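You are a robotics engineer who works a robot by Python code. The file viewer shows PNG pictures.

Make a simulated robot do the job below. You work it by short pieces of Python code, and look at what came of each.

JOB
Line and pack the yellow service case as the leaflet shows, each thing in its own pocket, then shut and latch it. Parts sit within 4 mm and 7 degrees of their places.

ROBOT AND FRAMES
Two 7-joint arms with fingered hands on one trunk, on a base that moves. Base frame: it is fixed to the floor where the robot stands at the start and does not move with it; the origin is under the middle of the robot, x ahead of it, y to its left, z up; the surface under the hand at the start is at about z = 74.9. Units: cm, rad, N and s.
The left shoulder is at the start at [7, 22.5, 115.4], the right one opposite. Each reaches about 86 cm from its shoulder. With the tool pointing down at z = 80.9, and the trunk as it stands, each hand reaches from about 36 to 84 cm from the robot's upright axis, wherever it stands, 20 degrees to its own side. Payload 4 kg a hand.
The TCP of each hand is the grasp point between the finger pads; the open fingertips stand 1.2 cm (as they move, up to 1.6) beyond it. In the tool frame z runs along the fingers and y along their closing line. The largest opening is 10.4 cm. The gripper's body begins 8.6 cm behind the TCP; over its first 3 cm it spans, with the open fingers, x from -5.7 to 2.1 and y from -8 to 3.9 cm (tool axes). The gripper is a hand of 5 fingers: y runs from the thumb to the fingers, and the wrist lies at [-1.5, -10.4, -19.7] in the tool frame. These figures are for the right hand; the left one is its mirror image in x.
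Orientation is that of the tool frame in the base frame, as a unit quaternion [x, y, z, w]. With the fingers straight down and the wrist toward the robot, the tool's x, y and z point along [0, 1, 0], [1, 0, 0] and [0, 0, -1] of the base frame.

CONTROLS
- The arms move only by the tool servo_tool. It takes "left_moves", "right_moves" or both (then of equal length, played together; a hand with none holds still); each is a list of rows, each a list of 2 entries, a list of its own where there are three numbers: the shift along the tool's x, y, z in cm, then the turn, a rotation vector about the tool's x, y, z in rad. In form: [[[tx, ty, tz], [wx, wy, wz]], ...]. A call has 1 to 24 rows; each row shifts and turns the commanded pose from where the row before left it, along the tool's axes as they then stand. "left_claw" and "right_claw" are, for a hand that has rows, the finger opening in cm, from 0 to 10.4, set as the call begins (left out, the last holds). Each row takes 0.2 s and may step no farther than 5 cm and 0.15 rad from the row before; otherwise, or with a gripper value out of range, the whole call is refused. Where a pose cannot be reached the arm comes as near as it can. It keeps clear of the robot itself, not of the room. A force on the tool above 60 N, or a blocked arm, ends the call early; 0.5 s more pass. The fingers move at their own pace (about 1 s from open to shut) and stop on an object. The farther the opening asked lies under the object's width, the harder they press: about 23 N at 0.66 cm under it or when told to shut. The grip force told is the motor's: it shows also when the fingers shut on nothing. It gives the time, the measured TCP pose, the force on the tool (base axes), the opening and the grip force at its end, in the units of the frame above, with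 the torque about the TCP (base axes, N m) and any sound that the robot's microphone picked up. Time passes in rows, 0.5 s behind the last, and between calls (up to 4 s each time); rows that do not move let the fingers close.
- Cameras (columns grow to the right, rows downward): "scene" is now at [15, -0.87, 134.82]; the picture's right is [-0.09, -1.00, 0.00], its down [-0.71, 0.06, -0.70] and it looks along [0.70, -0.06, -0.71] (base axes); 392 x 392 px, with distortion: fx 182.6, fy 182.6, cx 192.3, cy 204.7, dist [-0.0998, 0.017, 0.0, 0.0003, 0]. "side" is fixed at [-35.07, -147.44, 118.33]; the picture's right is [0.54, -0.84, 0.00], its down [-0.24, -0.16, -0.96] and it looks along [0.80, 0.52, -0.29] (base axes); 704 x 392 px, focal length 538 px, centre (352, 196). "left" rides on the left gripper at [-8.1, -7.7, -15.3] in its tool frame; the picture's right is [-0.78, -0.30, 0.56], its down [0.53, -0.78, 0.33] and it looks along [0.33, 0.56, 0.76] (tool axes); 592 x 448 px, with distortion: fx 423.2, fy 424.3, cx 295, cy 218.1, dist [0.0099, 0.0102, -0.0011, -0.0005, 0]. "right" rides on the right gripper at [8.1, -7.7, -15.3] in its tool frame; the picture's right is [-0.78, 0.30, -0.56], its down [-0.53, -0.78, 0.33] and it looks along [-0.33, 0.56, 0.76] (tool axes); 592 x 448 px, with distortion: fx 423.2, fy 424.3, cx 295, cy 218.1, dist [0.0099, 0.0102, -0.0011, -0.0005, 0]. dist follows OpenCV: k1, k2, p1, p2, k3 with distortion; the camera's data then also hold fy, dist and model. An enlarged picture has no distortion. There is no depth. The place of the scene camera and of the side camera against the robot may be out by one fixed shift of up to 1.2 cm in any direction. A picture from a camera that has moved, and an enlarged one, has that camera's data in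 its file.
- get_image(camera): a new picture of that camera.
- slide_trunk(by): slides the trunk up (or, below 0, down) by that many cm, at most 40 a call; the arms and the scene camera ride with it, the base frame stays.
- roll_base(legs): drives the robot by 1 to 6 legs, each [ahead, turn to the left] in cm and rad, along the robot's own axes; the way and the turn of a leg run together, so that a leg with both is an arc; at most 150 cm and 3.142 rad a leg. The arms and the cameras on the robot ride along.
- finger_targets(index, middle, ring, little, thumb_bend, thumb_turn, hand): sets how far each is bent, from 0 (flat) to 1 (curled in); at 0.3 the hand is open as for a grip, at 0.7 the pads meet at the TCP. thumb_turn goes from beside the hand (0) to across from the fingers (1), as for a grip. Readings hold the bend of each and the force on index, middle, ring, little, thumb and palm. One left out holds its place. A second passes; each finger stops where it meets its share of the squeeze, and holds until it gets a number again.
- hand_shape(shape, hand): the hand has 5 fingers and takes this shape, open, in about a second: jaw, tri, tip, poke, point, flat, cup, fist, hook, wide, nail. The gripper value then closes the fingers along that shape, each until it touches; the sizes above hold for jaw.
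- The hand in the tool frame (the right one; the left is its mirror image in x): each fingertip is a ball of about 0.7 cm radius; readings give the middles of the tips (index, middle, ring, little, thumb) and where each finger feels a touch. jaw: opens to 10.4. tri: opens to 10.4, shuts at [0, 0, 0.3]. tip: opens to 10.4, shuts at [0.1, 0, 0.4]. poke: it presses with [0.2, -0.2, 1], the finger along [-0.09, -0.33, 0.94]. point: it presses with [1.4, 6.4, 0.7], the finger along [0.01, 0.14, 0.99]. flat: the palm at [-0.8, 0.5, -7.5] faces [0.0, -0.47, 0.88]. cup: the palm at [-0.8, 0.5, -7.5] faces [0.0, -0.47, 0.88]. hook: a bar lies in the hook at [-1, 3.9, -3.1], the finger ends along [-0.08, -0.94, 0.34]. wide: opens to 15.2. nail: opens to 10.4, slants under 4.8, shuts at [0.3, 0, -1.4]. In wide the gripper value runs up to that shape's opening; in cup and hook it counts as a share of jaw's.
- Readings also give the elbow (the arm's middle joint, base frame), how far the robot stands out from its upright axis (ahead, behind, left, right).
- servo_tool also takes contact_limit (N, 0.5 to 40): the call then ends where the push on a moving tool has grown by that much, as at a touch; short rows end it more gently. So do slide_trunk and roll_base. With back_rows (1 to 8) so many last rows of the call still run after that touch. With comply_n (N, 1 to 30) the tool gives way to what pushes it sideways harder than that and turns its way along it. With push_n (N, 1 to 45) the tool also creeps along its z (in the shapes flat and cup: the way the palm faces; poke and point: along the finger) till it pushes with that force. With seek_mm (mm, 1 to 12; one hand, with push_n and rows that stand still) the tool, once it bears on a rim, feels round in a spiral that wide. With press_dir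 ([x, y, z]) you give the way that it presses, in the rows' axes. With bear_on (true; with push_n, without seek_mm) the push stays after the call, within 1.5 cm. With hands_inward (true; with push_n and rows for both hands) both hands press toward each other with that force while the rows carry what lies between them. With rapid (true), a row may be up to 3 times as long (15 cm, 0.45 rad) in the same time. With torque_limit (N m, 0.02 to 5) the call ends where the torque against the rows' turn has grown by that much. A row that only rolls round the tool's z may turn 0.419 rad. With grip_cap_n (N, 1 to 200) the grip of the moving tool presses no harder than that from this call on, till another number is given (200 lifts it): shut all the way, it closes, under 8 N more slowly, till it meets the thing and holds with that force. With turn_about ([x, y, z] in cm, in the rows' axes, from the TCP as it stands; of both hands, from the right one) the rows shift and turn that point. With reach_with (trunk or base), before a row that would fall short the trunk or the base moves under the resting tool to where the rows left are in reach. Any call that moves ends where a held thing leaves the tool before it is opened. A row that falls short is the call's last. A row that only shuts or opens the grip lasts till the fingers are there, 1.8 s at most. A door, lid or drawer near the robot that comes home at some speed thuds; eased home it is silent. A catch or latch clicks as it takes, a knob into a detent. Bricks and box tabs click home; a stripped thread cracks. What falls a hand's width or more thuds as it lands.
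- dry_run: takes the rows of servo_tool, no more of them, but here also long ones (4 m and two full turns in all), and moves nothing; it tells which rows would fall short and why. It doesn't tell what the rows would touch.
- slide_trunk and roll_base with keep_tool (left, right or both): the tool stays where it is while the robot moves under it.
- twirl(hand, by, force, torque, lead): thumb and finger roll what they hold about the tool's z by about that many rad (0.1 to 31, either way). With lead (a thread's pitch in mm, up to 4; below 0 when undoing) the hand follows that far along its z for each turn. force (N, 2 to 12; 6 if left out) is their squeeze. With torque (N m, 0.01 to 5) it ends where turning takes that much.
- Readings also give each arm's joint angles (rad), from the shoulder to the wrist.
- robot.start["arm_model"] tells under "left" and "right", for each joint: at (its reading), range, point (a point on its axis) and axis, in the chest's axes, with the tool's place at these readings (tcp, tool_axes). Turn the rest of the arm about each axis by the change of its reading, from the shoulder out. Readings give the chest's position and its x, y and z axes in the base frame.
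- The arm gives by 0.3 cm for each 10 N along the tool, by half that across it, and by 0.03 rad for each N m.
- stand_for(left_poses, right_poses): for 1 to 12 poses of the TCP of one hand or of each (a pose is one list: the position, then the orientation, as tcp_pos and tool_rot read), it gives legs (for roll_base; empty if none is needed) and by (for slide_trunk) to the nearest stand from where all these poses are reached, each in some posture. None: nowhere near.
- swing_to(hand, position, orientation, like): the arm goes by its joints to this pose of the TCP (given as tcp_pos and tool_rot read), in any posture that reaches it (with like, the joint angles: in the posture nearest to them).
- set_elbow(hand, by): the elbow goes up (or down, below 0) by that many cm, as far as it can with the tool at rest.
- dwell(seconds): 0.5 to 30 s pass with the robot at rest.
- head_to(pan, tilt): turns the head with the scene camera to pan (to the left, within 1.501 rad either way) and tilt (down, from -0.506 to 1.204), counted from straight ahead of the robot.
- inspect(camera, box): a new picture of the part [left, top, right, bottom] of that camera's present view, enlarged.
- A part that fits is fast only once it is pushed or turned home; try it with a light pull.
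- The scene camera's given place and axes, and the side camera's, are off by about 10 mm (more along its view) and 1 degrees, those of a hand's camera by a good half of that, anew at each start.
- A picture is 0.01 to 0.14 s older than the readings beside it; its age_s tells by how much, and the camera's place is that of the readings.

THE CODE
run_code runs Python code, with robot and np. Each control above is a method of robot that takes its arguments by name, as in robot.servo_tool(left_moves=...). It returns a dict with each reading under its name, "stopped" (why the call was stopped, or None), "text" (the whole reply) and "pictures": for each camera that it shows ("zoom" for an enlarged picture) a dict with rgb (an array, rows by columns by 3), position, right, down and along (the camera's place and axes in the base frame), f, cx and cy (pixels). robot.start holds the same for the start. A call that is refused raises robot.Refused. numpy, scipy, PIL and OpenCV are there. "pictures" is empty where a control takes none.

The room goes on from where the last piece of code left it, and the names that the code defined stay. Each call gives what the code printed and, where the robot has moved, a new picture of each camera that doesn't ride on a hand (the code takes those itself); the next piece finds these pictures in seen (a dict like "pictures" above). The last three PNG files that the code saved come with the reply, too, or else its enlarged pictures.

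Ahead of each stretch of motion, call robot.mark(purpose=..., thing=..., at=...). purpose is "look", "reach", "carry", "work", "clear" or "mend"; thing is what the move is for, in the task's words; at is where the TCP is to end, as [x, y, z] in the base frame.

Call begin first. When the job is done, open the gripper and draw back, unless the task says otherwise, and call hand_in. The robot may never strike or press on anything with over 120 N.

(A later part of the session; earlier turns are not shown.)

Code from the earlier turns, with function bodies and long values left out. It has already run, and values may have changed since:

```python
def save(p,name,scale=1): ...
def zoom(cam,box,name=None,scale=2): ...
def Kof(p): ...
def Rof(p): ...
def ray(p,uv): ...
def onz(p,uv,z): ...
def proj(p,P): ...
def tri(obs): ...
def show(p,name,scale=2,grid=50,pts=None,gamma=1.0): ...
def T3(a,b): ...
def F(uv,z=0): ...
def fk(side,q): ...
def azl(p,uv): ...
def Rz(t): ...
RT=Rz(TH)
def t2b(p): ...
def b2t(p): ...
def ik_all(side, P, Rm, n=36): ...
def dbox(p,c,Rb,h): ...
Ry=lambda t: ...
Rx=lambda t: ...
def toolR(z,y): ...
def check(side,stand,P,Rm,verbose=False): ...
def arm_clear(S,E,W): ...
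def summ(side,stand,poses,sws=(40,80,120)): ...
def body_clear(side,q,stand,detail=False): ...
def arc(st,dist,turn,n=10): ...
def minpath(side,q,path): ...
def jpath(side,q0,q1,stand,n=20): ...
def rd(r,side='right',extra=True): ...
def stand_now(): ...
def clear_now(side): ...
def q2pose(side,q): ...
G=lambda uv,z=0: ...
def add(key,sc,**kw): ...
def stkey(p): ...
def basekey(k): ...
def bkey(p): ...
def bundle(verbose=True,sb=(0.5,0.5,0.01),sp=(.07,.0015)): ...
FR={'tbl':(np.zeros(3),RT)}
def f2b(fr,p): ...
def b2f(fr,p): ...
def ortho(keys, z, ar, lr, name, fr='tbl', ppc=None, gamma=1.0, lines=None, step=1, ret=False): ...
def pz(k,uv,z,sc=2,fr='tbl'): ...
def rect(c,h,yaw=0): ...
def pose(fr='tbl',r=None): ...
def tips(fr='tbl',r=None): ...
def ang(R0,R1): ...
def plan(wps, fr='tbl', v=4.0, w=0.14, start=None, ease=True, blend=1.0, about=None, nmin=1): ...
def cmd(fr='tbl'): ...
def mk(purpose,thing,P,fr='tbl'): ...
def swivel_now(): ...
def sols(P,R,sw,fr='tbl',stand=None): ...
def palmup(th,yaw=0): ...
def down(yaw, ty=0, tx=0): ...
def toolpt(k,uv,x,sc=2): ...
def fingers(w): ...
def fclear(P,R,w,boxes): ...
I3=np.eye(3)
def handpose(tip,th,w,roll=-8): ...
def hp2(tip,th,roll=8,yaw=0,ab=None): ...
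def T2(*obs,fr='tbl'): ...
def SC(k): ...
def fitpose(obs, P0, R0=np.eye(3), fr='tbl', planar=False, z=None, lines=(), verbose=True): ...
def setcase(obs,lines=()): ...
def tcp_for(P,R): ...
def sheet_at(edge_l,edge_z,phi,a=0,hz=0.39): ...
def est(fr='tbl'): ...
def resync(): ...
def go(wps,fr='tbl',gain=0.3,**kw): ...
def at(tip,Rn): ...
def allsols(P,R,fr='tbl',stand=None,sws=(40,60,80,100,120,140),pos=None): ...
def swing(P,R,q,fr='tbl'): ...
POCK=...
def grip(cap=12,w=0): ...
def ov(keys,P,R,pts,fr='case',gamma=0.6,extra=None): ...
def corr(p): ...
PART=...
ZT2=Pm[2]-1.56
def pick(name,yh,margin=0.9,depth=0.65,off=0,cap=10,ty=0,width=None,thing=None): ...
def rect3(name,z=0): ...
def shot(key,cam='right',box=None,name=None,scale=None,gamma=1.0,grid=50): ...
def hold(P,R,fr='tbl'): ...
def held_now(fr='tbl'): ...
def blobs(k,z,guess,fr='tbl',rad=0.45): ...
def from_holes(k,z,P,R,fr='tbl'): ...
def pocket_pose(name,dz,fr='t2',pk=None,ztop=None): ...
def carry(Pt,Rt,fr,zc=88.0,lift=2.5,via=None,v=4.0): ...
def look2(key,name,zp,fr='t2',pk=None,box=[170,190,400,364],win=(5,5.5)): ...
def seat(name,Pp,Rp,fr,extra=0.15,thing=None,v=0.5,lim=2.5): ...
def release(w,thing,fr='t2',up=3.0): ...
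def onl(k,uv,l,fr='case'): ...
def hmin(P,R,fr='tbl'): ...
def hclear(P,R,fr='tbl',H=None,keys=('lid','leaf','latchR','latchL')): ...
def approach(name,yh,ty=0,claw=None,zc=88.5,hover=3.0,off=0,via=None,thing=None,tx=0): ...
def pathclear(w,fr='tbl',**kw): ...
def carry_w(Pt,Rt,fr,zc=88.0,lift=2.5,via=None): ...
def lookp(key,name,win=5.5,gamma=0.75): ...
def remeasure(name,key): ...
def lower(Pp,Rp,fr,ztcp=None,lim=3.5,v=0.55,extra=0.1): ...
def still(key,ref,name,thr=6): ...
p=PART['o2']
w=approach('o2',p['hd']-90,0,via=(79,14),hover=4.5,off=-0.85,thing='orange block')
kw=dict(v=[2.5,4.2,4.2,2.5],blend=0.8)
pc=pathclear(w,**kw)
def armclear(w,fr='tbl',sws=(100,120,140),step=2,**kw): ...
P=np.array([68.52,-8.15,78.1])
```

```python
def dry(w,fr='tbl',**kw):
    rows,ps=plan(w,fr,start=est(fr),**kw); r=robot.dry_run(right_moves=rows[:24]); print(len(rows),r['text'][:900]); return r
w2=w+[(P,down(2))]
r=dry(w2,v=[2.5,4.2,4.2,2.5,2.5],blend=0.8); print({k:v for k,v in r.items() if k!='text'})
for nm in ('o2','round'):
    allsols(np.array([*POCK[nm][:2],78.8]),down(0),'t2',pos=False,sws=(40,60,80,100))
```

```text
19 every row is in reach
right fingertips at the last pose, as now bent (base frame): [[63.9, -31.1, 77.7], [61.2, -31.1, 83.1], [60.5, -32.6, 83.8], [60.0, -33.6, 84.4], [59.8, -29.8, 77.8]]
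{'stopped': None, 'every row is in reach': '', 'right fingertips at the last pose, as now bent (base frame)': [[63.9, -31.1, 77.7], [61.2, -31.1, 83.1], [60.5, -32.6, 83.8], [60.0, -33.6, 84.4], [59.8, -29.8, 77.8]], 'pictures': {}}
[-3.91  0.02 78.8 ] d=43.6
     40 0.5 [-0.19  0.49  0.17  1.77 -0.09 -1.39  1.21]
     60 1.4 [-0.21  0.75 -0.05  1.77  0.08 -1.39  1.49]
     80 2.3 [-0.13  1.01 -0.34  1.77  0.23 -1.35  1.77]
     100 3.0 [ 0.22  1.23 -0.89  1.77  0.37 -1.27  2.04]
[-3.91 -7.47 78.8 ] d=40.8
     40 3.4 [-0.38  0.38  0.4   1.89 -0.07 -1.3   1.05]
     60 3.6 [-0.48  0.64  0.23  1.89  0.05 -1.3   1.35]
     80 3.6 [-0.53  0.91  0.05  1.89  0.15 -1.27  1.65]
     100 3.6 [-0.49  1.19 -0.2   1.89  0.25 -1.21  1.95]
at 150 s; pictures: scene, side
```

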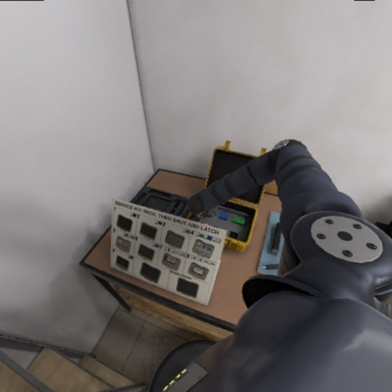

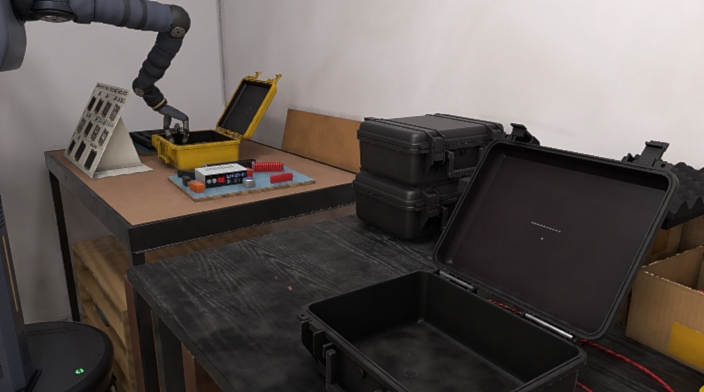

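```python
allsols(P,down(2),sws=range(-180,181,10),pos=None)
for dz in (-10,-5,5):
    s=list(stand_now()); s[3]+=dz; print('trunk',dz); allsols(P,down(2),stand=tuple(s),sws=(100,120,140,150,160,170,-180))
for dh in (-10,-20):
    s=list(stand_now()); s[2]+=dh; print('turn',dh,s); allsols(P,down(2),stand=tuple(s),sws=(100,120,140,160))
```

```text
[68.52 -8.15 78.1 ] d=41.7
     -130 19.4 [ 0.15  1.49 -2.3   1.85 -0.71 -1.27 -2.78]
     -130 19.4 [ 0.15  1.49 -2.3   1.85  2.43  1.27  0.36]
     -30 4.4 [ 0.34  0.22  2.51  1.85  0.28 -1.62 -1.45]
     -20 6.9 [ 0.25  0.11  2.42  1.85  0.38 -1.57 -1.31]
     -20 6.9 [ 0.25  0.11  2.42  1.85 -2.76  1.57  1.83]
     -10 10.0 [ 0.16  0.01  2.31  1.85  0.47 -1.51 -1.18]
     -10 10.0 [ 0.16  0.01  2.31  1.85 -2.67  1.51  1.96]
     0 13.6 [ 0.05 -0.07  2.2   1.85  0.56 -1.44 -1.05]
     0 13.6 [ 0.05 -0.07  2.2   1.85 -2.58  1.44  2.09]
     10 14.8 [-0.06 -0.14  2.08  1.85  0.64 -1.36 -0.93]
     10 14.8 [-0.06 -0.14  2.08  1.85 -2.5   1.36  2.21]
     20 16.4 [-0.19 -0.2   1.95  1.85  0.71 -1.27 -0.82]
     20 16.4 [-0.19 -0.2   1.95  1.85 -2.43  1.27  2.32]
     30 17.6 [-0.32 -0.24  1.81  1.85  0.77 -1.17 -0.71]
     30 17.6 [-0.32 -0.24  1.81  1.85 -2.37  1.17  2.43]
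     40 18.7 [-0.46 -0.27  1.66  1.85  0.82 -1.07 -0.6 ]
     40 18.7 [-0.46 -0.27  1.66  1.85 -2.32  1.07  2.55]
     50 19.4 [-0.6  -0.27  1.51  1.85  0.87 -0.96 -0.48]
     50 19.4 [-0.6  -0.27  1.51  1.85 -2.28  0.96  2.66]
     60 19.4 [-0.74 -0.25  1.37  1.85  0.89 -0.85 -0.37]
     60 19.4 [-0.74 -0.25  1.37  1.85 -2.25  0.85  2.77]
     70 19.4 [-0.87 -0.21  1.23  1.85  0.91 -0.74 -0.24]
     70 19.4 [-0.87 -0.21  1.23  1.85 -2.24  0.74  2.9 ]
     80 19.4 [-1.   -0.16  1.09  1.85  0.9  -0.63 -0.1 ]
     90 19.4 [-1.11 -0.09  0.97  1.85  0.85 -0.52  0.07]
trunk -10
[68.52 -8.15 78.1 ] d=35.4
trunk -5
[68.52 -8.15 78.1 ] d=38.3
trunk 5
[68.52 -8.15 78.1 ] d=45.3
turn -10 [19.58152986616792, 18.335249878318365, 56.4059309642561, 126.85]
[68.52 -8.15 78.1 ] d=39.6
turn -20 [19.58152986616792, 18.335249878318365, 46.4059309642561, 126.85]
[68.52 -8.15 78.1 ] d=38.3
at 150 s; pictures: none, as the robot has not moved
```

```python
mk('reach','orange block',[68.5,-8.15,78.0])
go(w,claw=3.0,**kw); print(swivel_now()); lookp('o2a','o2'); ortho('o2a',80,(66,78),(-12,0),'c.png',ppc=70)
```

```text
t 156.7 stop None | tcp [ 61.93 -30.34  82.94] tbl [68.49 -8.05 82.94] F [-0.4, 0.5, -0.5] T [-0.01, -0.04, 0.01] w 2.8 gf 0.0
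   q [-1.145, -0.138, 1.08, 1.99, 0.902, -0.651, 0.058] elb [ 28.8  -10.31 112.46] chest [24.34, 10.81, 126.72] ff [0.0, 0.0, 0.1, 0.0, 0.0, 0.0] clear {'table': (24.3, 6.9)}
   rows 17 tbl [68.49 -8.05 82.94] err [-0.09  0.1  -0.09] rot err [-0.06 -0.09 -0.17]
(85.95021927177018, 38.236702129007696)
at 157 s; pictures: scene, side, a.png, b.png, c.png
```

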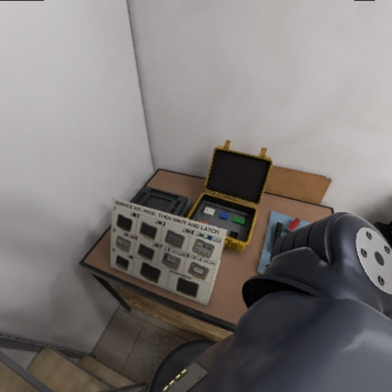

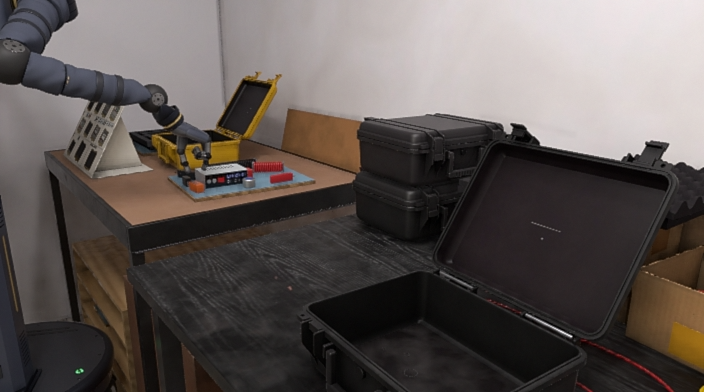

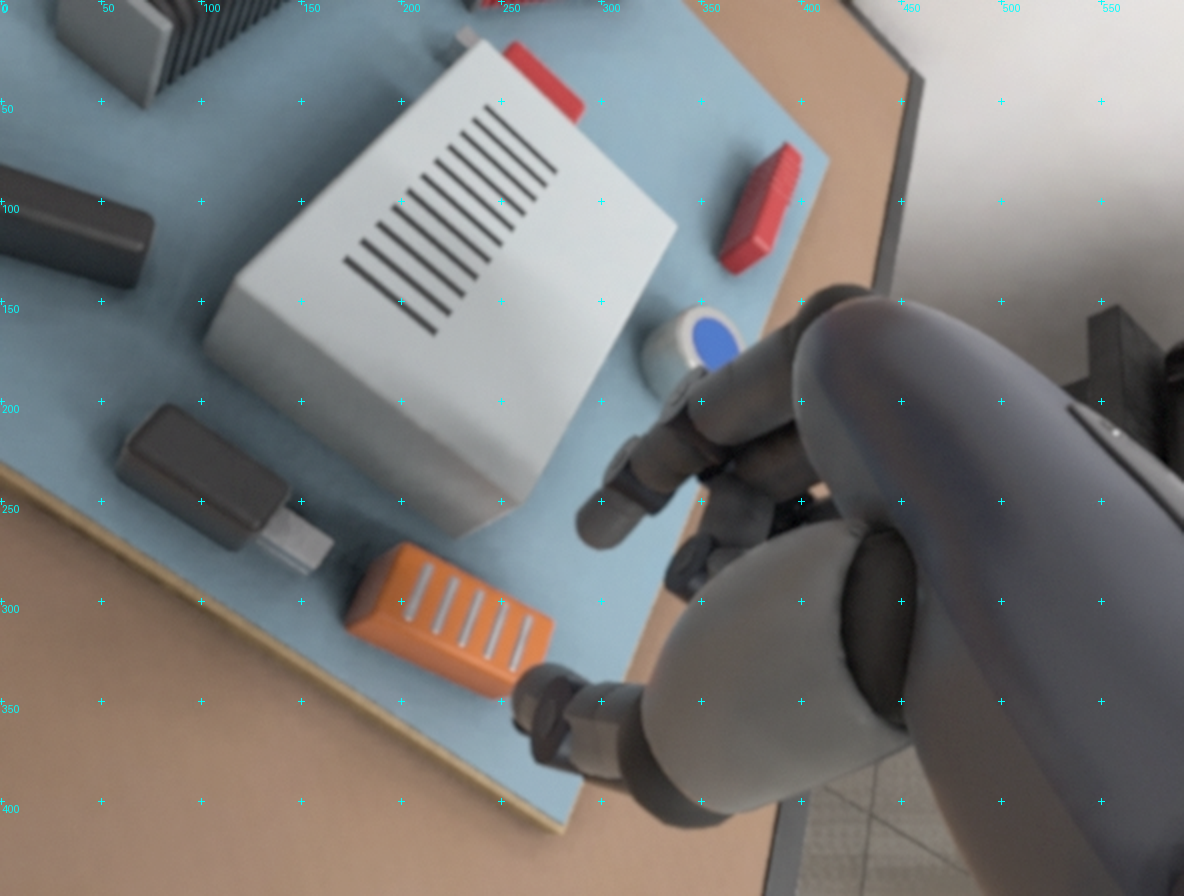

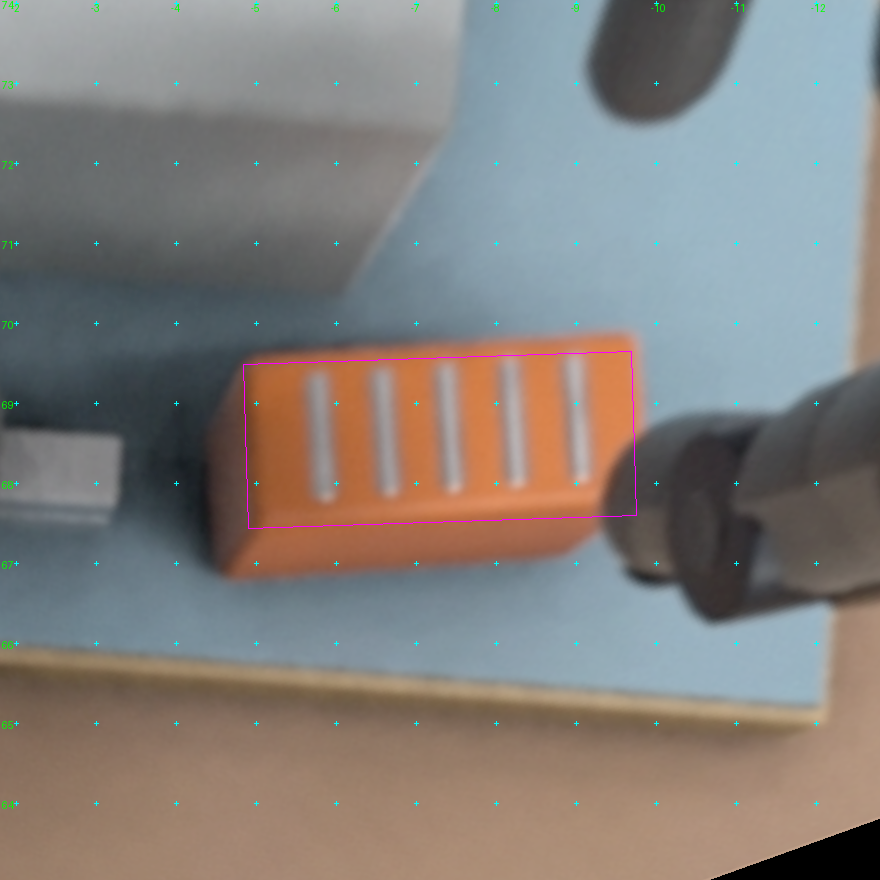

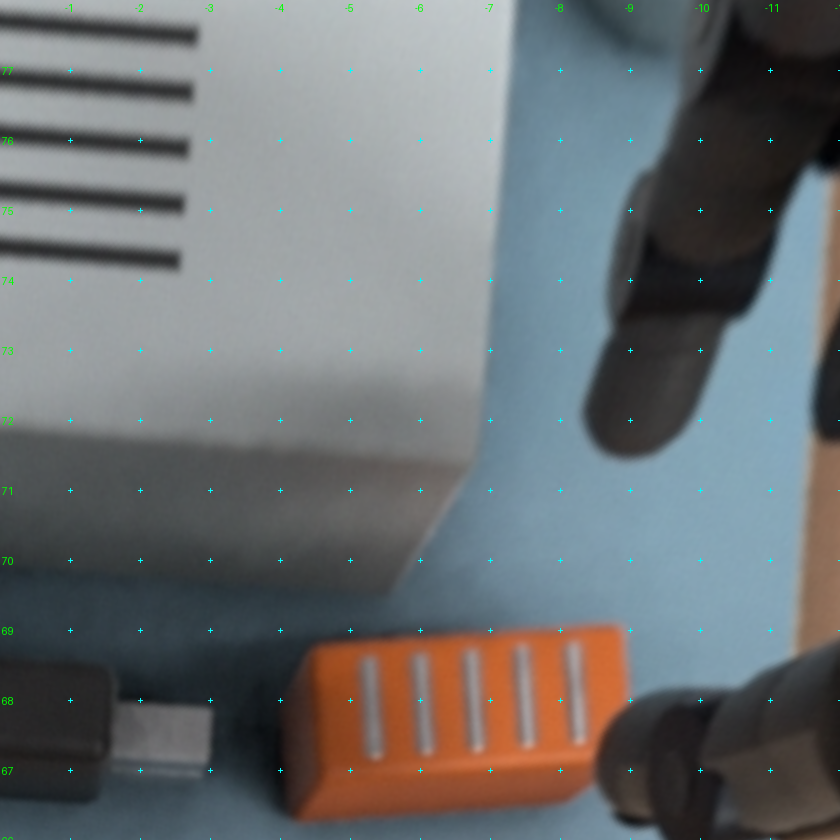

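```python
p=PART['o2']; p['c']=(68.68,-7.42); p['hd']=94.0
assert still('o2b','o2a','o2')
ok=pick('o2',p['hd']-90,margin=0.9,depth=0.5,off=-0.9,thing='orange block')
if ok:
    shot('o2c'); ortho('o2c',p['top'],(p['c'][0]-4,p['c'][0]+4),(p['c'][1]-4,p['c'][1]+4),'c.png',ppc=80,gamma=0.7,lines=[rect(p['c'],np.array([p['L'],p['W']])/2,p['hd'])])
    Pp,Rp=pocket_pose('o2',2.2,ztop=ZT2+1.05); Pt,Rt=tcp_for(Pp+[-0.2,0.03,0],Rp)
    w=carry_w(Pt,Rt,'t2',lift=5.5,via=(81,12)); kw=dict(v=[1.5,4.2,4.2,2.5],blend=0.8); pc=pathclear(w,**kw); print(pc); armclear(w,sws=(40,60,80,100,120),**kw); dry(w,**kw)
```

```text
still? 1.0
t 159.1 stop None | tcp [ 62.12 -30.64  78.09] tbl [68.77 -8.27 78.09] F [0.2, 0.5, 0.5] T [-0.01, 0.01, -0.02] w 2.8 gf 0.0
   rows 7 tbl [68.77 -8.27 78.09] err [0.03 0.05 0.06] rot err [-0.13 -0.19 -0.13]
t 160.4 stop None | tcp [ 62.11 -30.66  78.08] tbl [68.77 -8.29 78.08] F [0.5, -0.1, -0.5] T [0.04, 0.01, -0.02] w 1.7 gf 9.8
   q [-1.15, -0.054, 0.946, 1.847, 0.894, -0.49, 0.052] elb [ 30.98 -11.53 112.13] chest [24.48, 10.73, 126.55] ff [9.0, 0.0, 0.1, 0.0, 8.8, 0.0] clear {'table': (19.5, 2.1)}
   right_touch [[0.02, 0.99, 0.4], None, None, None, [-0.07, -1.17, 0.26]]
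   tips [[0.06, 1.71, 0.38], [-0.88, -0.26, -5.26], [-2.54, -0.62, -6.17], [-3.59, -0.7, -6.67], [-0.02, -1.61, 0.35]]
(19, {'lid': (9.7, 1), 'leaf': (5.9, 7), 'latchR': (23.8, 5), 'latchL': (26.5, 5)})
   ([69.0, -8.0, 78.0], {40: (18.5, -0.63), 60: (19.4, -0.41), 80: (19.4, -0.16)})
   ([69.0, -8.0, 80.0], {40: (19.6, -0.59), 60: (21.5, -0.37), 80: (21.5, -0.13)})
   ([69.0, -8.0, 83.0], {40: (20.8, -0.52), 60: (24.0, -0.31), 80: (24.3, -0.07)})
   ([72.0, -3.0, 85.0], {40: (21.0, -0.24), 60: (24.9, 0.02), 80: (26.1, 0.32)})
   ([76.0, 4.0, 86.0], {40: (20.1, 0.11), 60: (23.3, 0.42), 80: (23.3, 0.75), 120: (23.3, 1.58)})
   ([80.0, 11.0, 88.0], {40: (17.4, 0.43), 60: (17.4, 0.74), 80: (17.4, 1.06), 100: (17.4, 1.41), 120: (17.4, 1.78)})
   ([81.0, 19.0, 88.0], {40: (10.8, 0.72), 60: (10.8, 1.03), 80: (10.8, 1.35), 100: (10.8, 1.66), 120: (10.8, 1.99)})
   ([81.0, 27.0, 88.0], {40: (5.2, 0.97), 60: (5.8, 1.28), 80: (5.8, 1.58), 100: (5.8, 1.87), 120: (5.8, 2.17)})
   ([81.0, 33.0, 86.0], {40: (1.5, 1.12), 60: (3.4, 1.42), 80: (4.5, 1.71), 100: (4.5, 1.99), 120: (4.5, 2.25)})
   ([81.0, 34.0, 82.0], {40: (-0.0, 1.17), 60: (1.4, 1.46), 80: (2.4, 1.74), 100: (2.8, 2.02), 120: (2.8, 2.29)})
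   ([81.0, 34.0, 80.0], {40: (0.2, 1.18), 60: (1.3, 1.47), 80: (2.2, 1.75), 100: (2.8, 2.03), 120: (2.8, 2.3)})
19 every row is in reach
right fingertips at the last pose, as now bent (base frame): [[89.2, 4.1, 80.1], [87.1, 4.0, 85.8], [86.0, 2.6, 86.6], [85.6, 1.6, 87.2], [86.2, 5.3, 80.2]]
at 160 s; pictures: scene, side, c.png
```

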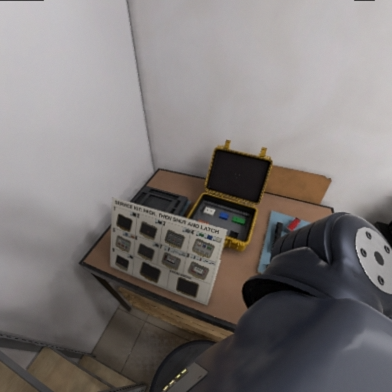

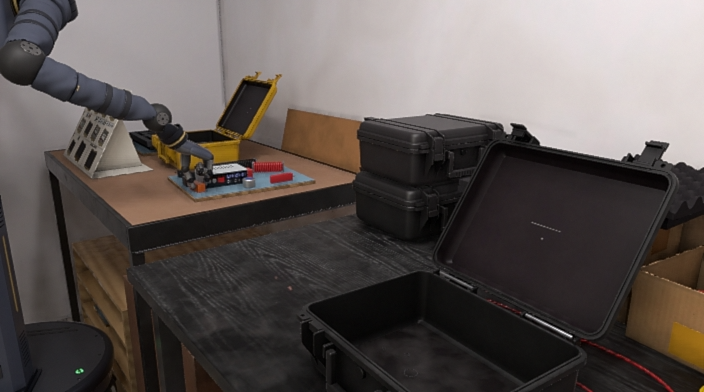

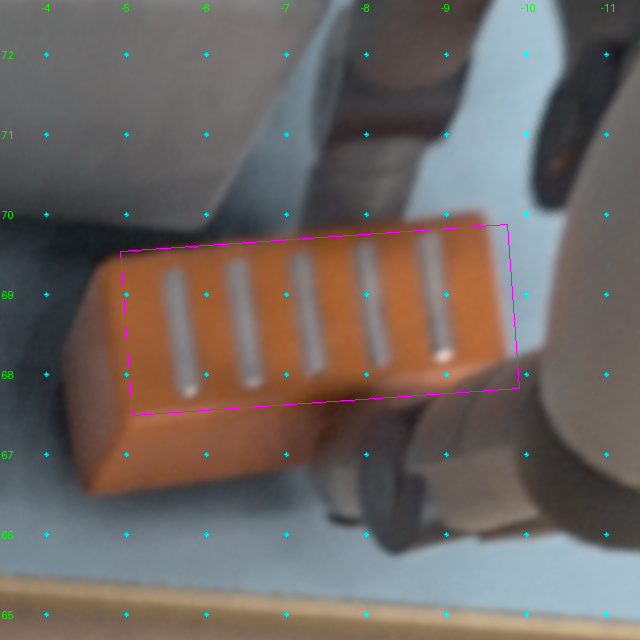

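```python
hold(np.array([68.72,-7.26,78.2]),Rz(np.radians(98.2-90)))
Pp,Rp=pocket_pose('o2',2.2,ztop=ZT2+1.05); Pt,Rt=tcp_for(Pp+[-0.03,0.03,0],Rp)
w=carry_w(Pt,Rt,'t2',lift=5.5,via=(81,12)); w2=w[:3]; kw=dict(v=[1.5,4.2,4.2],blend=0.8)
mk('carry','orange block',Pt-[0,0,1.7],'t2'); go(w2,**kw); sw=swivel_now()[0]; print('swivel',sw)
if sw>72:
    go(w[3:],v=2.5); look2('o2d','o2',ZT2)
```

```text
t 164.0 stop None | tcp [87.72  4.47 87.45] tbl [81.25 33.35 87.45] F [-0.9, 0.1, 0.0] T [0.0, -0.02, -0.01] w 1.71 gf 10.2
   q [-0.077, 0.335, 0.386, 1.986, -0.187, -1.66, 0.93] elb [53.32 10.72 95.85] chest [24.43, 10.78, 126.53] ff [8.9, 0.0, 0.0, 0.0, 8.8, 0.0] clear {'leaf': (-0.4, 6.0), 'case': (16.3, 2.8)}
   right_touch [[0.03, 1.14, 0.36], None, None, None, [0.12, -1.15, 0.23]]
   rows 16 tbl [81.25 33.35 87.45] err [ 0.05 -0.05 -0.05] rot err [-0.04  0.12 -0.09]
swivel 22.683275868551643
at 164 s; pictures: scene, side
```

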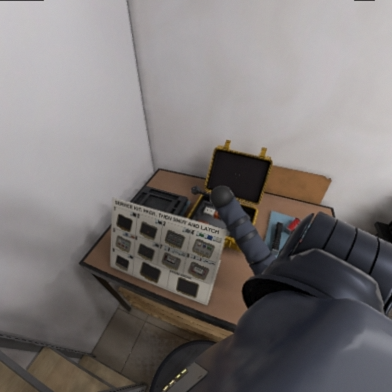

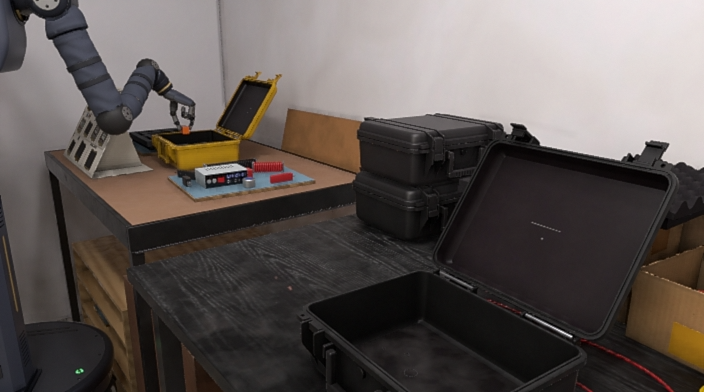

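```python
shot('lf1','scene',box=[175,165,270,260],name='a.png',gamma=0.8); shot('lf2','side',box=[60,40,200,190],name='b.png')
print('leaf corner',pz('lf1',(529,665),101.3,2.5),'before',pz('o1s',(528,671),101.3,2.5))
P,R=est(); allsols(P,R,pos=False,sws=(20,30,40,60,80,100,120))
d,res=check('right',stand_now(),P,R)
a,l,hd,hz=stand_now()
for s,c,q,mg in res:
    if s in(20,60,80,100,110,120) and q[5]<0: print(s,np.array([a,l,hz])+Rz(np.radians(hd))@fk('right',q)[2][3])
```

```text
leaf corner [ 63.79  29.15 101.3 ] before [ 63.86  29.15 101.3 ]
[81.22 33.39 87.48] d=38.2
     20 -0.6 [-0.06  0.3   0.41  1.99 -0.21 -1.65  0.89]
     30 0.6 [-0.12  0.43  0.33  1.99 -0.11 -1.68  1.04]
     40 1.9 [-0.17  0.57  0.25  1.99 -0.01 -1.68  1.19]
     60 4.0 [-0.23  0.85  0.09  1.99  0.2  -1.65  1.49]
     80 5.3 [-0.22  1.13 -0.13  1.99  0.39 -1.57  1.78]
     100 5.3 [ 0.15  1.4  -0.69  1.99  0.55 -1.43  2.04]
20 [52.4  11.32 95.18]
60 [ 64.45   3.01 104.93]
80 [ 69.68   2.71 112.18]
100 [ 73.49   5.14 119.88]
110 [ 74.71   7.29 123.62]
at 164 s; pictures: a.png, b.png
```

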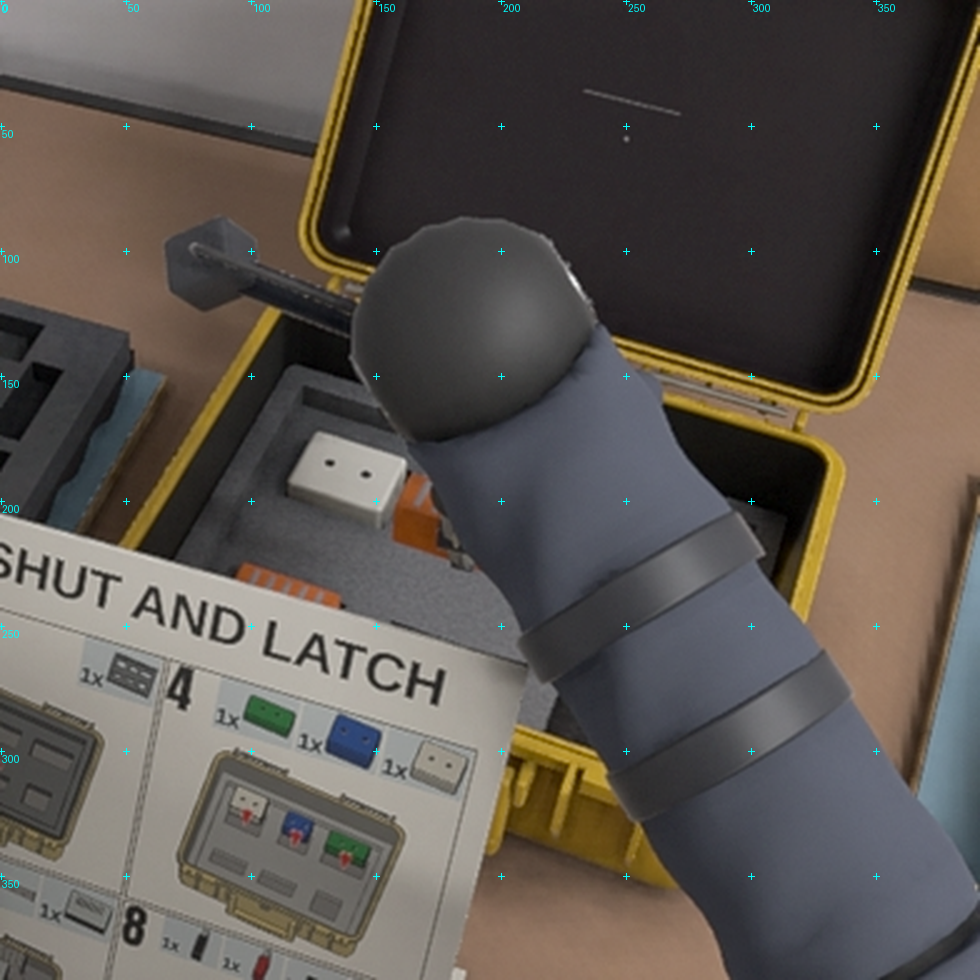

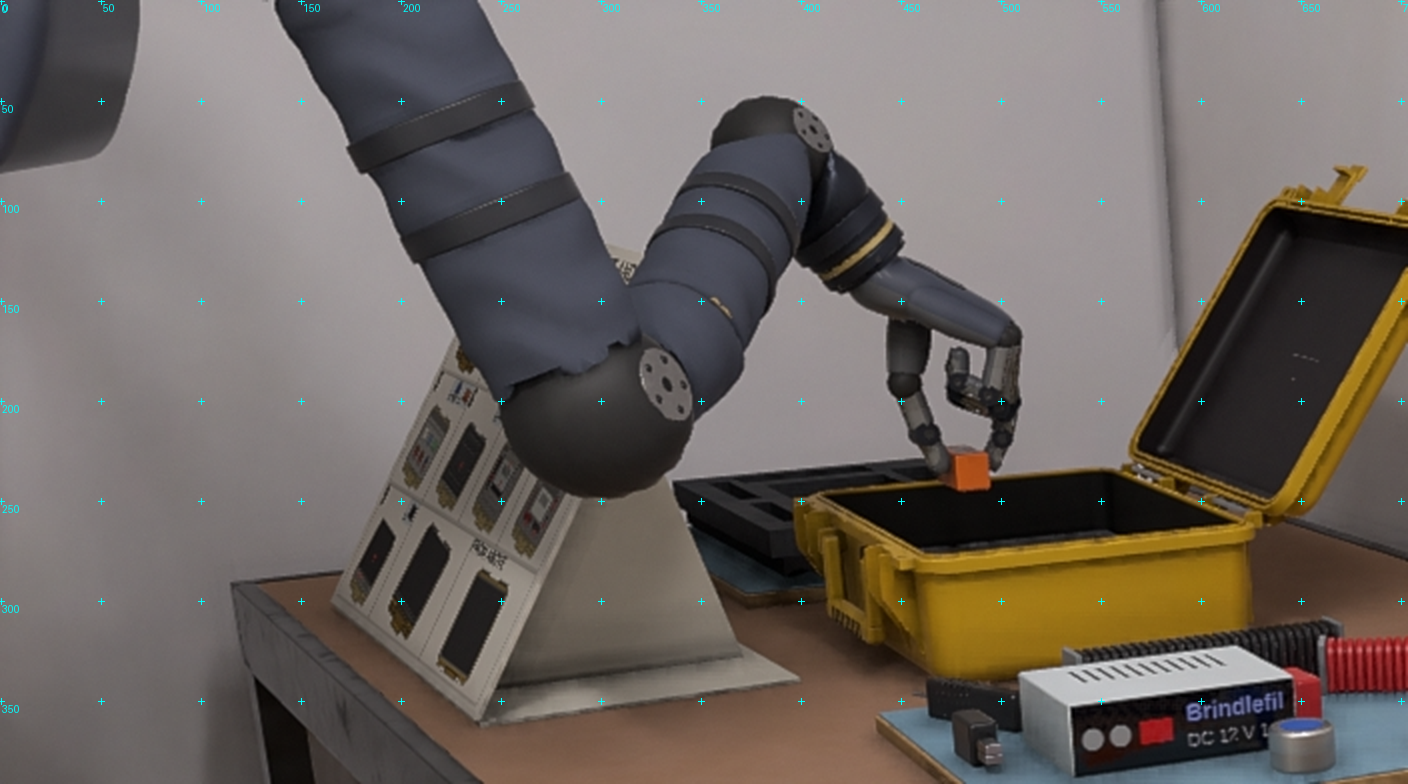

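```python
r=rd(robot.set_elbow(hand='right',by=25)); sw=swivel_now()[0]; print('swivel',sw, est(),pose())
if sw>80:
    go(w[3:],v=2.5); print(swivel_now()); look2('o2d','o2',ZT2)
```

```text
t 166.6 stop None | tcp [87.71  4.46 87.43] tbl [81.25 33.34 87.43] F [-0.3, -0.5, -0.4] T [0.01, 0.0, -0.02] w 1.71 gf 10.3
   q [0.171, 1.396, -0.705, 1.986, 0.552, -1.424, 2.047] elb [ 73.47   5.19 120.22] chest [24.44, 10.75, 126.55] ff [8.7, 0.0, 0.0, 0.0, 8.8, 0.0] clear {'leaf': (5.4, 6.0), 'case': (20.4, 2.9)}
   right_touch [[0.0, 1.11, 0.39], None, None, None, [0.17, -1.08, 0.29]]
swivel 100.10814357485927 (array([81.22, 33.39, 87.48]), array([[ 0.14,  0.99,  0.  ],
       [ 0.99, -0.14, -0.  ],
       [-0.  ,  0.  , -1.  ]])) (array([81.25, 33.34, 87.43]), array([[ 0.14,  0.99, -0.  ],
       [ 0.99, -0.14,  0.  ],
       [ 0.  , -0.  , -1.  ]]))
t 167.8 stop None | tcp [87.51  4.48 80.52] tbl [81.05 33.29 80.52] F [0.0, 0.4, -1.1] T [0.0, 0.0, 0.01] w 1.71 gf 10.1
   q [0.164, 1.262, -0.808, 1.84, 0.415, -1.34, 2.082] elb [ 72.35   6.23 115.44] chest [24.45, 10.77, 126.52] ff [8.7, 0.0, 0.1, 0.1, 8.7, 0.0] clear {'leaf': (2.7, 7.5), 'lid': (27.4, 9.9), 'table': (21.8, 4.3), 'case': (13.5, -4.2)}
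   right_touch [[-0.01, 1.08, 0.33], None, None, None, [0.04, -1.06, 0.3]]
   rows 4 tbl [81.05 33.29 80.52] err [-0.16 -0.11  0.06] rot err [0.12 0.14 0.01]
(99.51923970284963, 41.980395564983496)
held [-3.98  0.01 80.63] [0.03 0.04 0.  ]
at 168 s; pictures: scene, side, a.png, b.png
```

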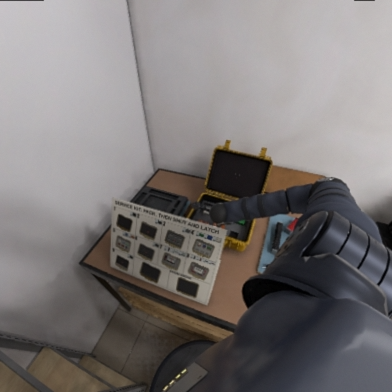

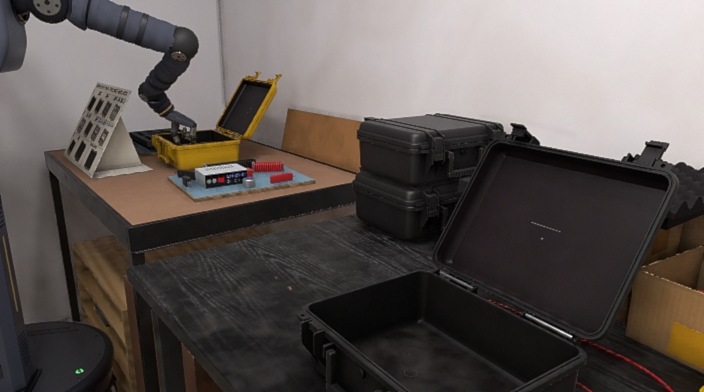

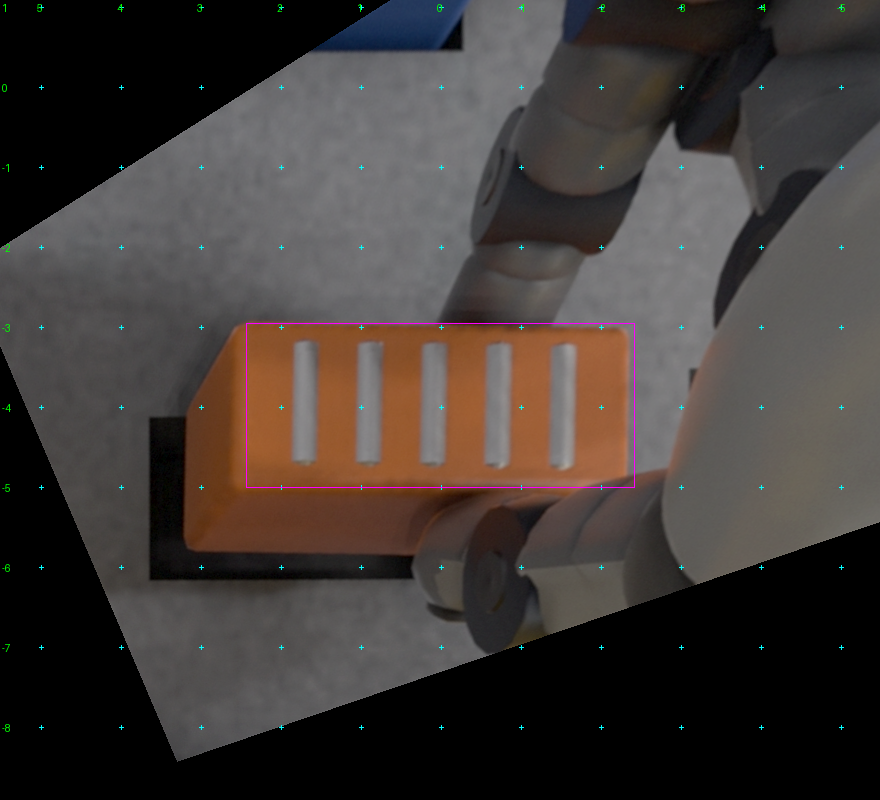

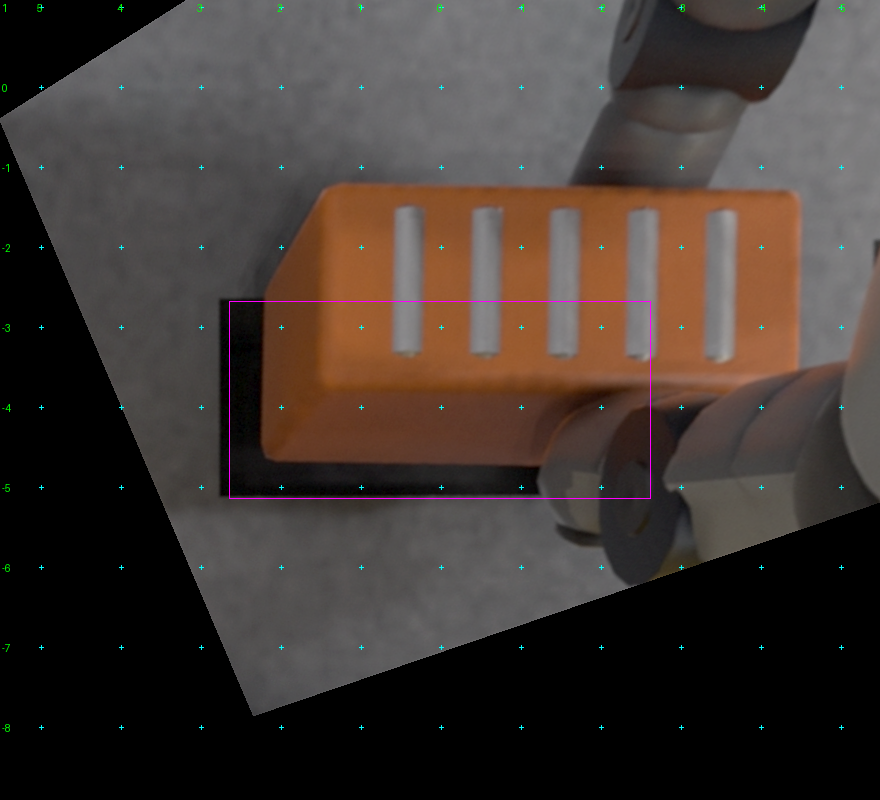

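```python
P,R=held_now('t2'); hold(np.array([-3.98,0.12,P[2]]),Rz(np.radians(-0.8)),'t2')
s=lower(np.array([-3.88,0.13,ZT2+1.05]),I3,'t2',ztcp=78.8)
if s[2]<0.8:
    release(2.9,'orange block',up=3.0); shot('o2f'); p=POCK['o2']; ortho('o2f',ZT2+1.05,(p[0]-4,p[0]+4),(p[1]-5,p[1]+5),'c.png','t2',ppc=80,gamma=0.7,lines=[rect(p,np.array([2.05,4.85])/2)])
for y in (-30,-50,-60,-70):
    print(y); allsols(np.array([82.5,-11.8,78.1]),down(y),pos=False,sws=(80,100,110,120,130,140,160))
ortho(['o1a'],78.3,(76,92),(-18,-4),'a.png',ppc=55); ortho(['w1'],80,(76,92),(-18,-4),'b.png',ppc=55)
```

```text
t 169.1 stop None | tcp [87.84  4.47 78.79] tbl [81.37 33.39 78.79] F [-0.2, 0.4, 1.0] T [0.01, -0.03, 0.0] w 1.65 gf 9.9
   q [0.159, 1.227, -0.819, 1.789, 0.382, -1.306, 2.07] elb [ 72.28   6.35 114.71] chest [24.44, 10.77, 126.52] ff [9.6, 0.0, 0.0, 0.1, 9.1, 0.1] clear {'leaf': (2.8, 8.5), 'lid': (26.4, 9.5), 'table': (20.1, 2.7), 'case': (11.8, -4.8)}
   right_touch [[0.07, 1.21, 0.54], None, None, None, [0.01, -1.13, 0.26]]
   rows 5 t2 [-3.9  -0.98 78.79] err [ 0.09  0.03 -0.01] rot err [ 0.11 -0.06  0.03]
   short by [0.03 0.01 0.54] [9.6, 0.0, 0.0, 0.1, 9.1, 0.1]
t 171.3 stop None | tcp [87.99  4.16 81.89] tbl [81.61 33.15 81.89] F [1.0, -0.2, 0.0] T [0.02, 0.0, -0.02] w 2.82 gf 0.0
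   rows 5 t2 [-3.64 -1.21 81.89] err [ 0.32 -0.21  0.09] rot err [ 0.23 -0.01  0.02]
-30
[ 82.5 -11.8  78.1] d=47.6
     80 19.4 [-0.98  0.32  0.98  1.59  0.4  -0.83  1.02]
     120 19.4 [ 1.77  2.49 -2.49  1.59  0.34 -0.63  1.74]
-50
[ 82.5 -11.8  78.1] d=47.4
     80 19.4 [-0.96  0.39  0.92  1.6   0.29 -1.08  1.44]
     110 19.4 [ 1.88  2.5  -2.45  1.6   0.42 -0.95  1.87]
     120 19.4 [ 1.79  2.4  -2.51  1.6   0.45 -0.89  2.02]
-60
[ 82.5 -11.8  78.1] d=47.8
     80 19.4 [-0.94  0.44  0.89  1.58  0.29 -1.21  1.62]
     110 19.4 [ 1.9   2.44 -2.47  1.58  0.49 -1.06  2.  ]
     120 19.4 [ 1.8   2.35 -2.53  1.58  0.54 -1.    2.13]
-70
[ 82.5 -11.8  78.1] d=48.5
     80 19.4 [-0.93  0.49  0.87  1.55  0.32 -1.33  1.77]
     100 19.4 [ 2.01  2.48 -2.42  1.55  0.49 -1.23  2.01]
     110 19.4 [ 1.91  2.39 -2.48  1.55  0.57 -1.16  2.13]
at 171 s; pictures: scene, side, c.png, a.png, b.png
```

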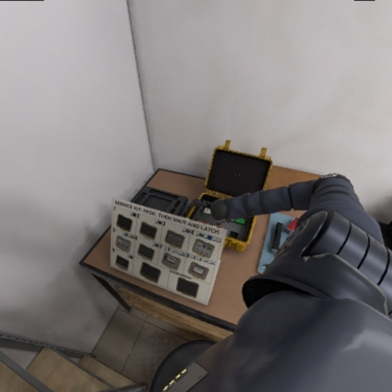

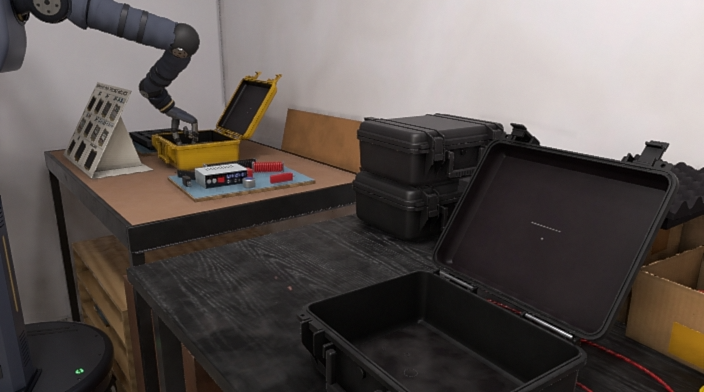

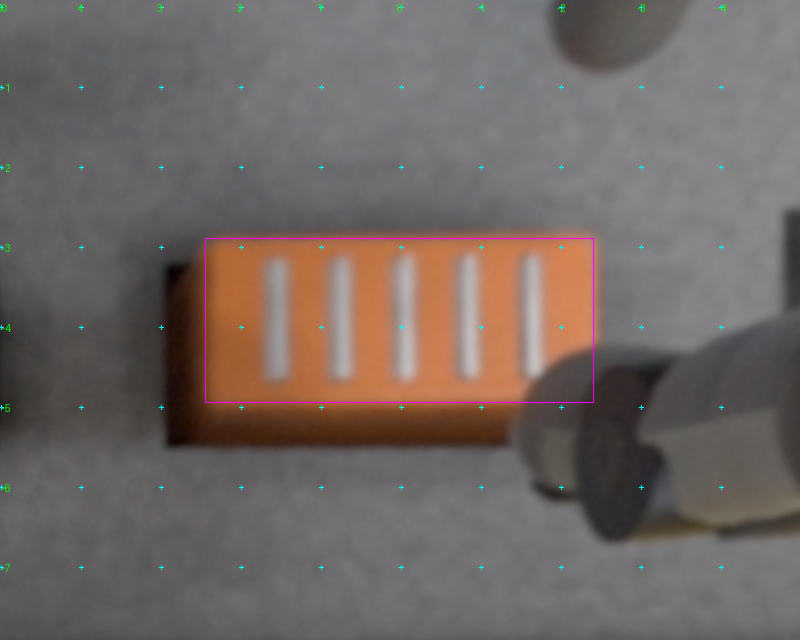

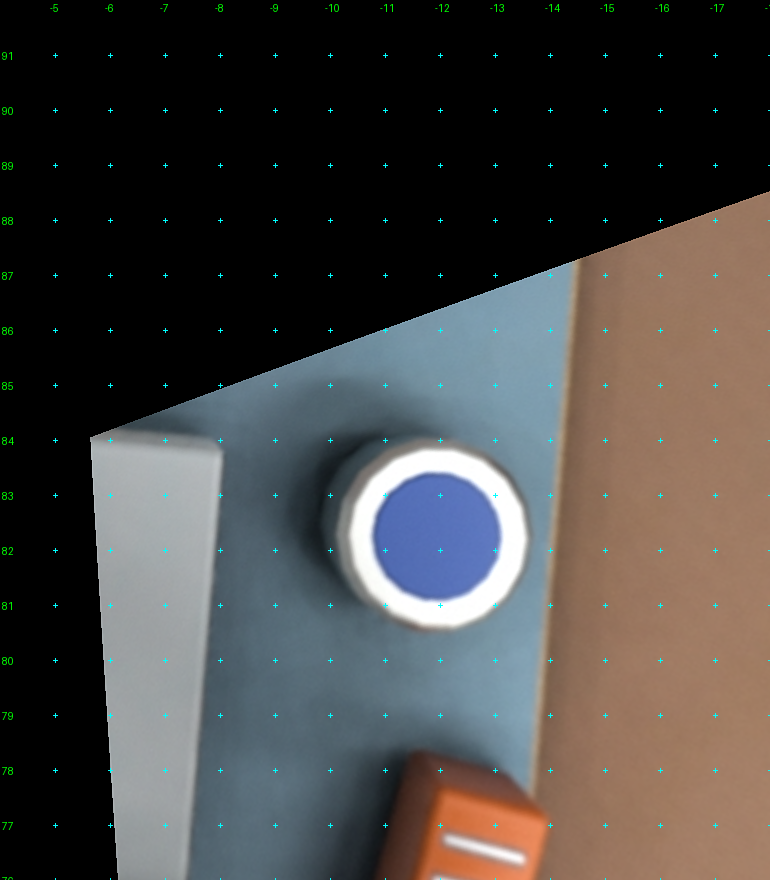

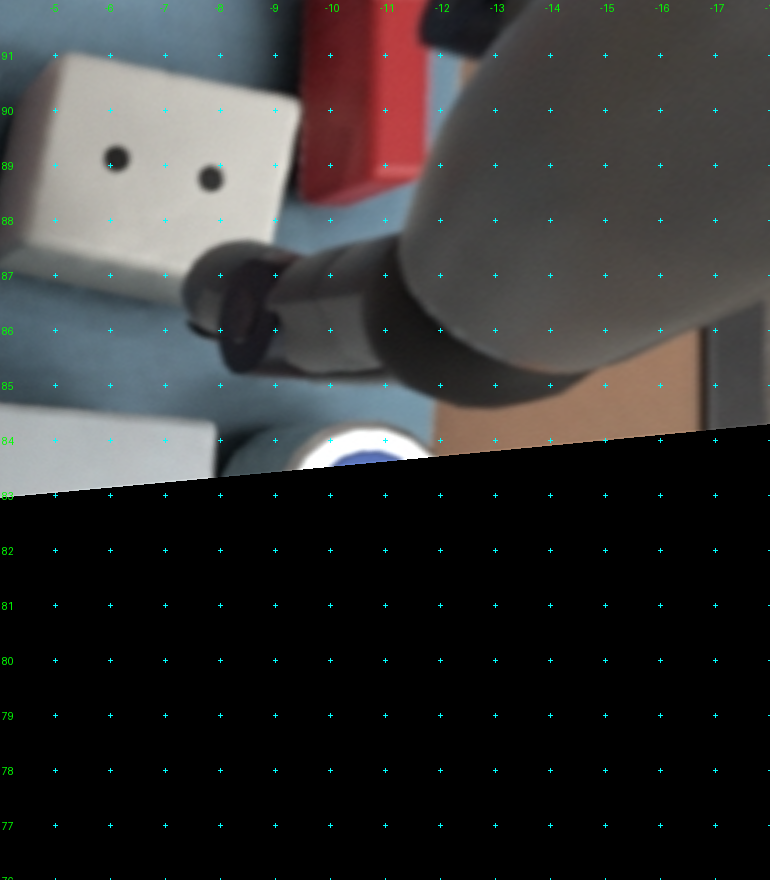

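```python
p=PART['round']; p['c']=(82.3,-11.95); p['hd']=40
w=approach('round',-50,0,via=(84,13),hover=4.6,thing='round part'); w[0]=(np.array(w[0][0])+[2,0,0],w[0][1]); kw=dict(v=[2.5,4.2,4.2,2.5],blend=0.8); pc=pathclear(w,**kw); print(pc)
go(w,claw=4.3,**kw); print(swivel_now())
r=rd(robot.hand_shape(shape='tri',hand='right')); print(r['right_fingertips']); lookp('ra','round')
```

```text
(16, {'lid': (9.5, 1), 'leaf': (6.8, 7), 'latchR': (22.4, 5), 'latchL': (25.7, 5)})
t 175.0 stop None | tcp [ 73.46 -38.69  83.35] tbl [ 82.14 -12.09  83.35] F [-0.7, 0.4, 1.0] T [-0.01, 0.02, 0.04] w 3.93 gf 0.1
   q [0.792, 1.962, -2.272, 1.745, 0.407, -0.59, 2.887] elb [ 67.96  -4.61 133.49] chest [24.58, 10.76, 126.43] ff [0.0, 0.0, 0.1, 0.0, 0.1, 0.1] clear {'table': (24.6, 7.2)}
   rows 16 tbl [ 82.14 -12.09  83.35] err [-0.16 -0.14  0.12] rot err [-0.2  -0.11  0.27]
(171.51737748928377, 44.23053924701695)
t 175.9 stop None | tcp [ 73.44 -38.72  83.39] tbl [ 82.13 -12.13  83.39] F [-0.5, 0.0, -0.6] T [0.0, -0.01, 0.0] w 9.4 gf 0.1
   q [0.791, 1.962, -2.271, 1.747, 0.408, -0.592, 2.887] elb [ 67.96  -4.61 133.49] chest [24.56, 10.73, 126.44] ff [0.1, 0.0, 0.0, 0.0, 0.1, 0.0] clear {'table': (24.6, 7.2)}
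[[0.81, 5.67, 0.31], [-0.83, 5.39, 0.36], [-2.6, -0.75, -5.51], [-3.67, -0.78, -6.11], [0.01, -6.01, 0.3]]
at 176 s; pictures: scene, side, a.png, b.png
```

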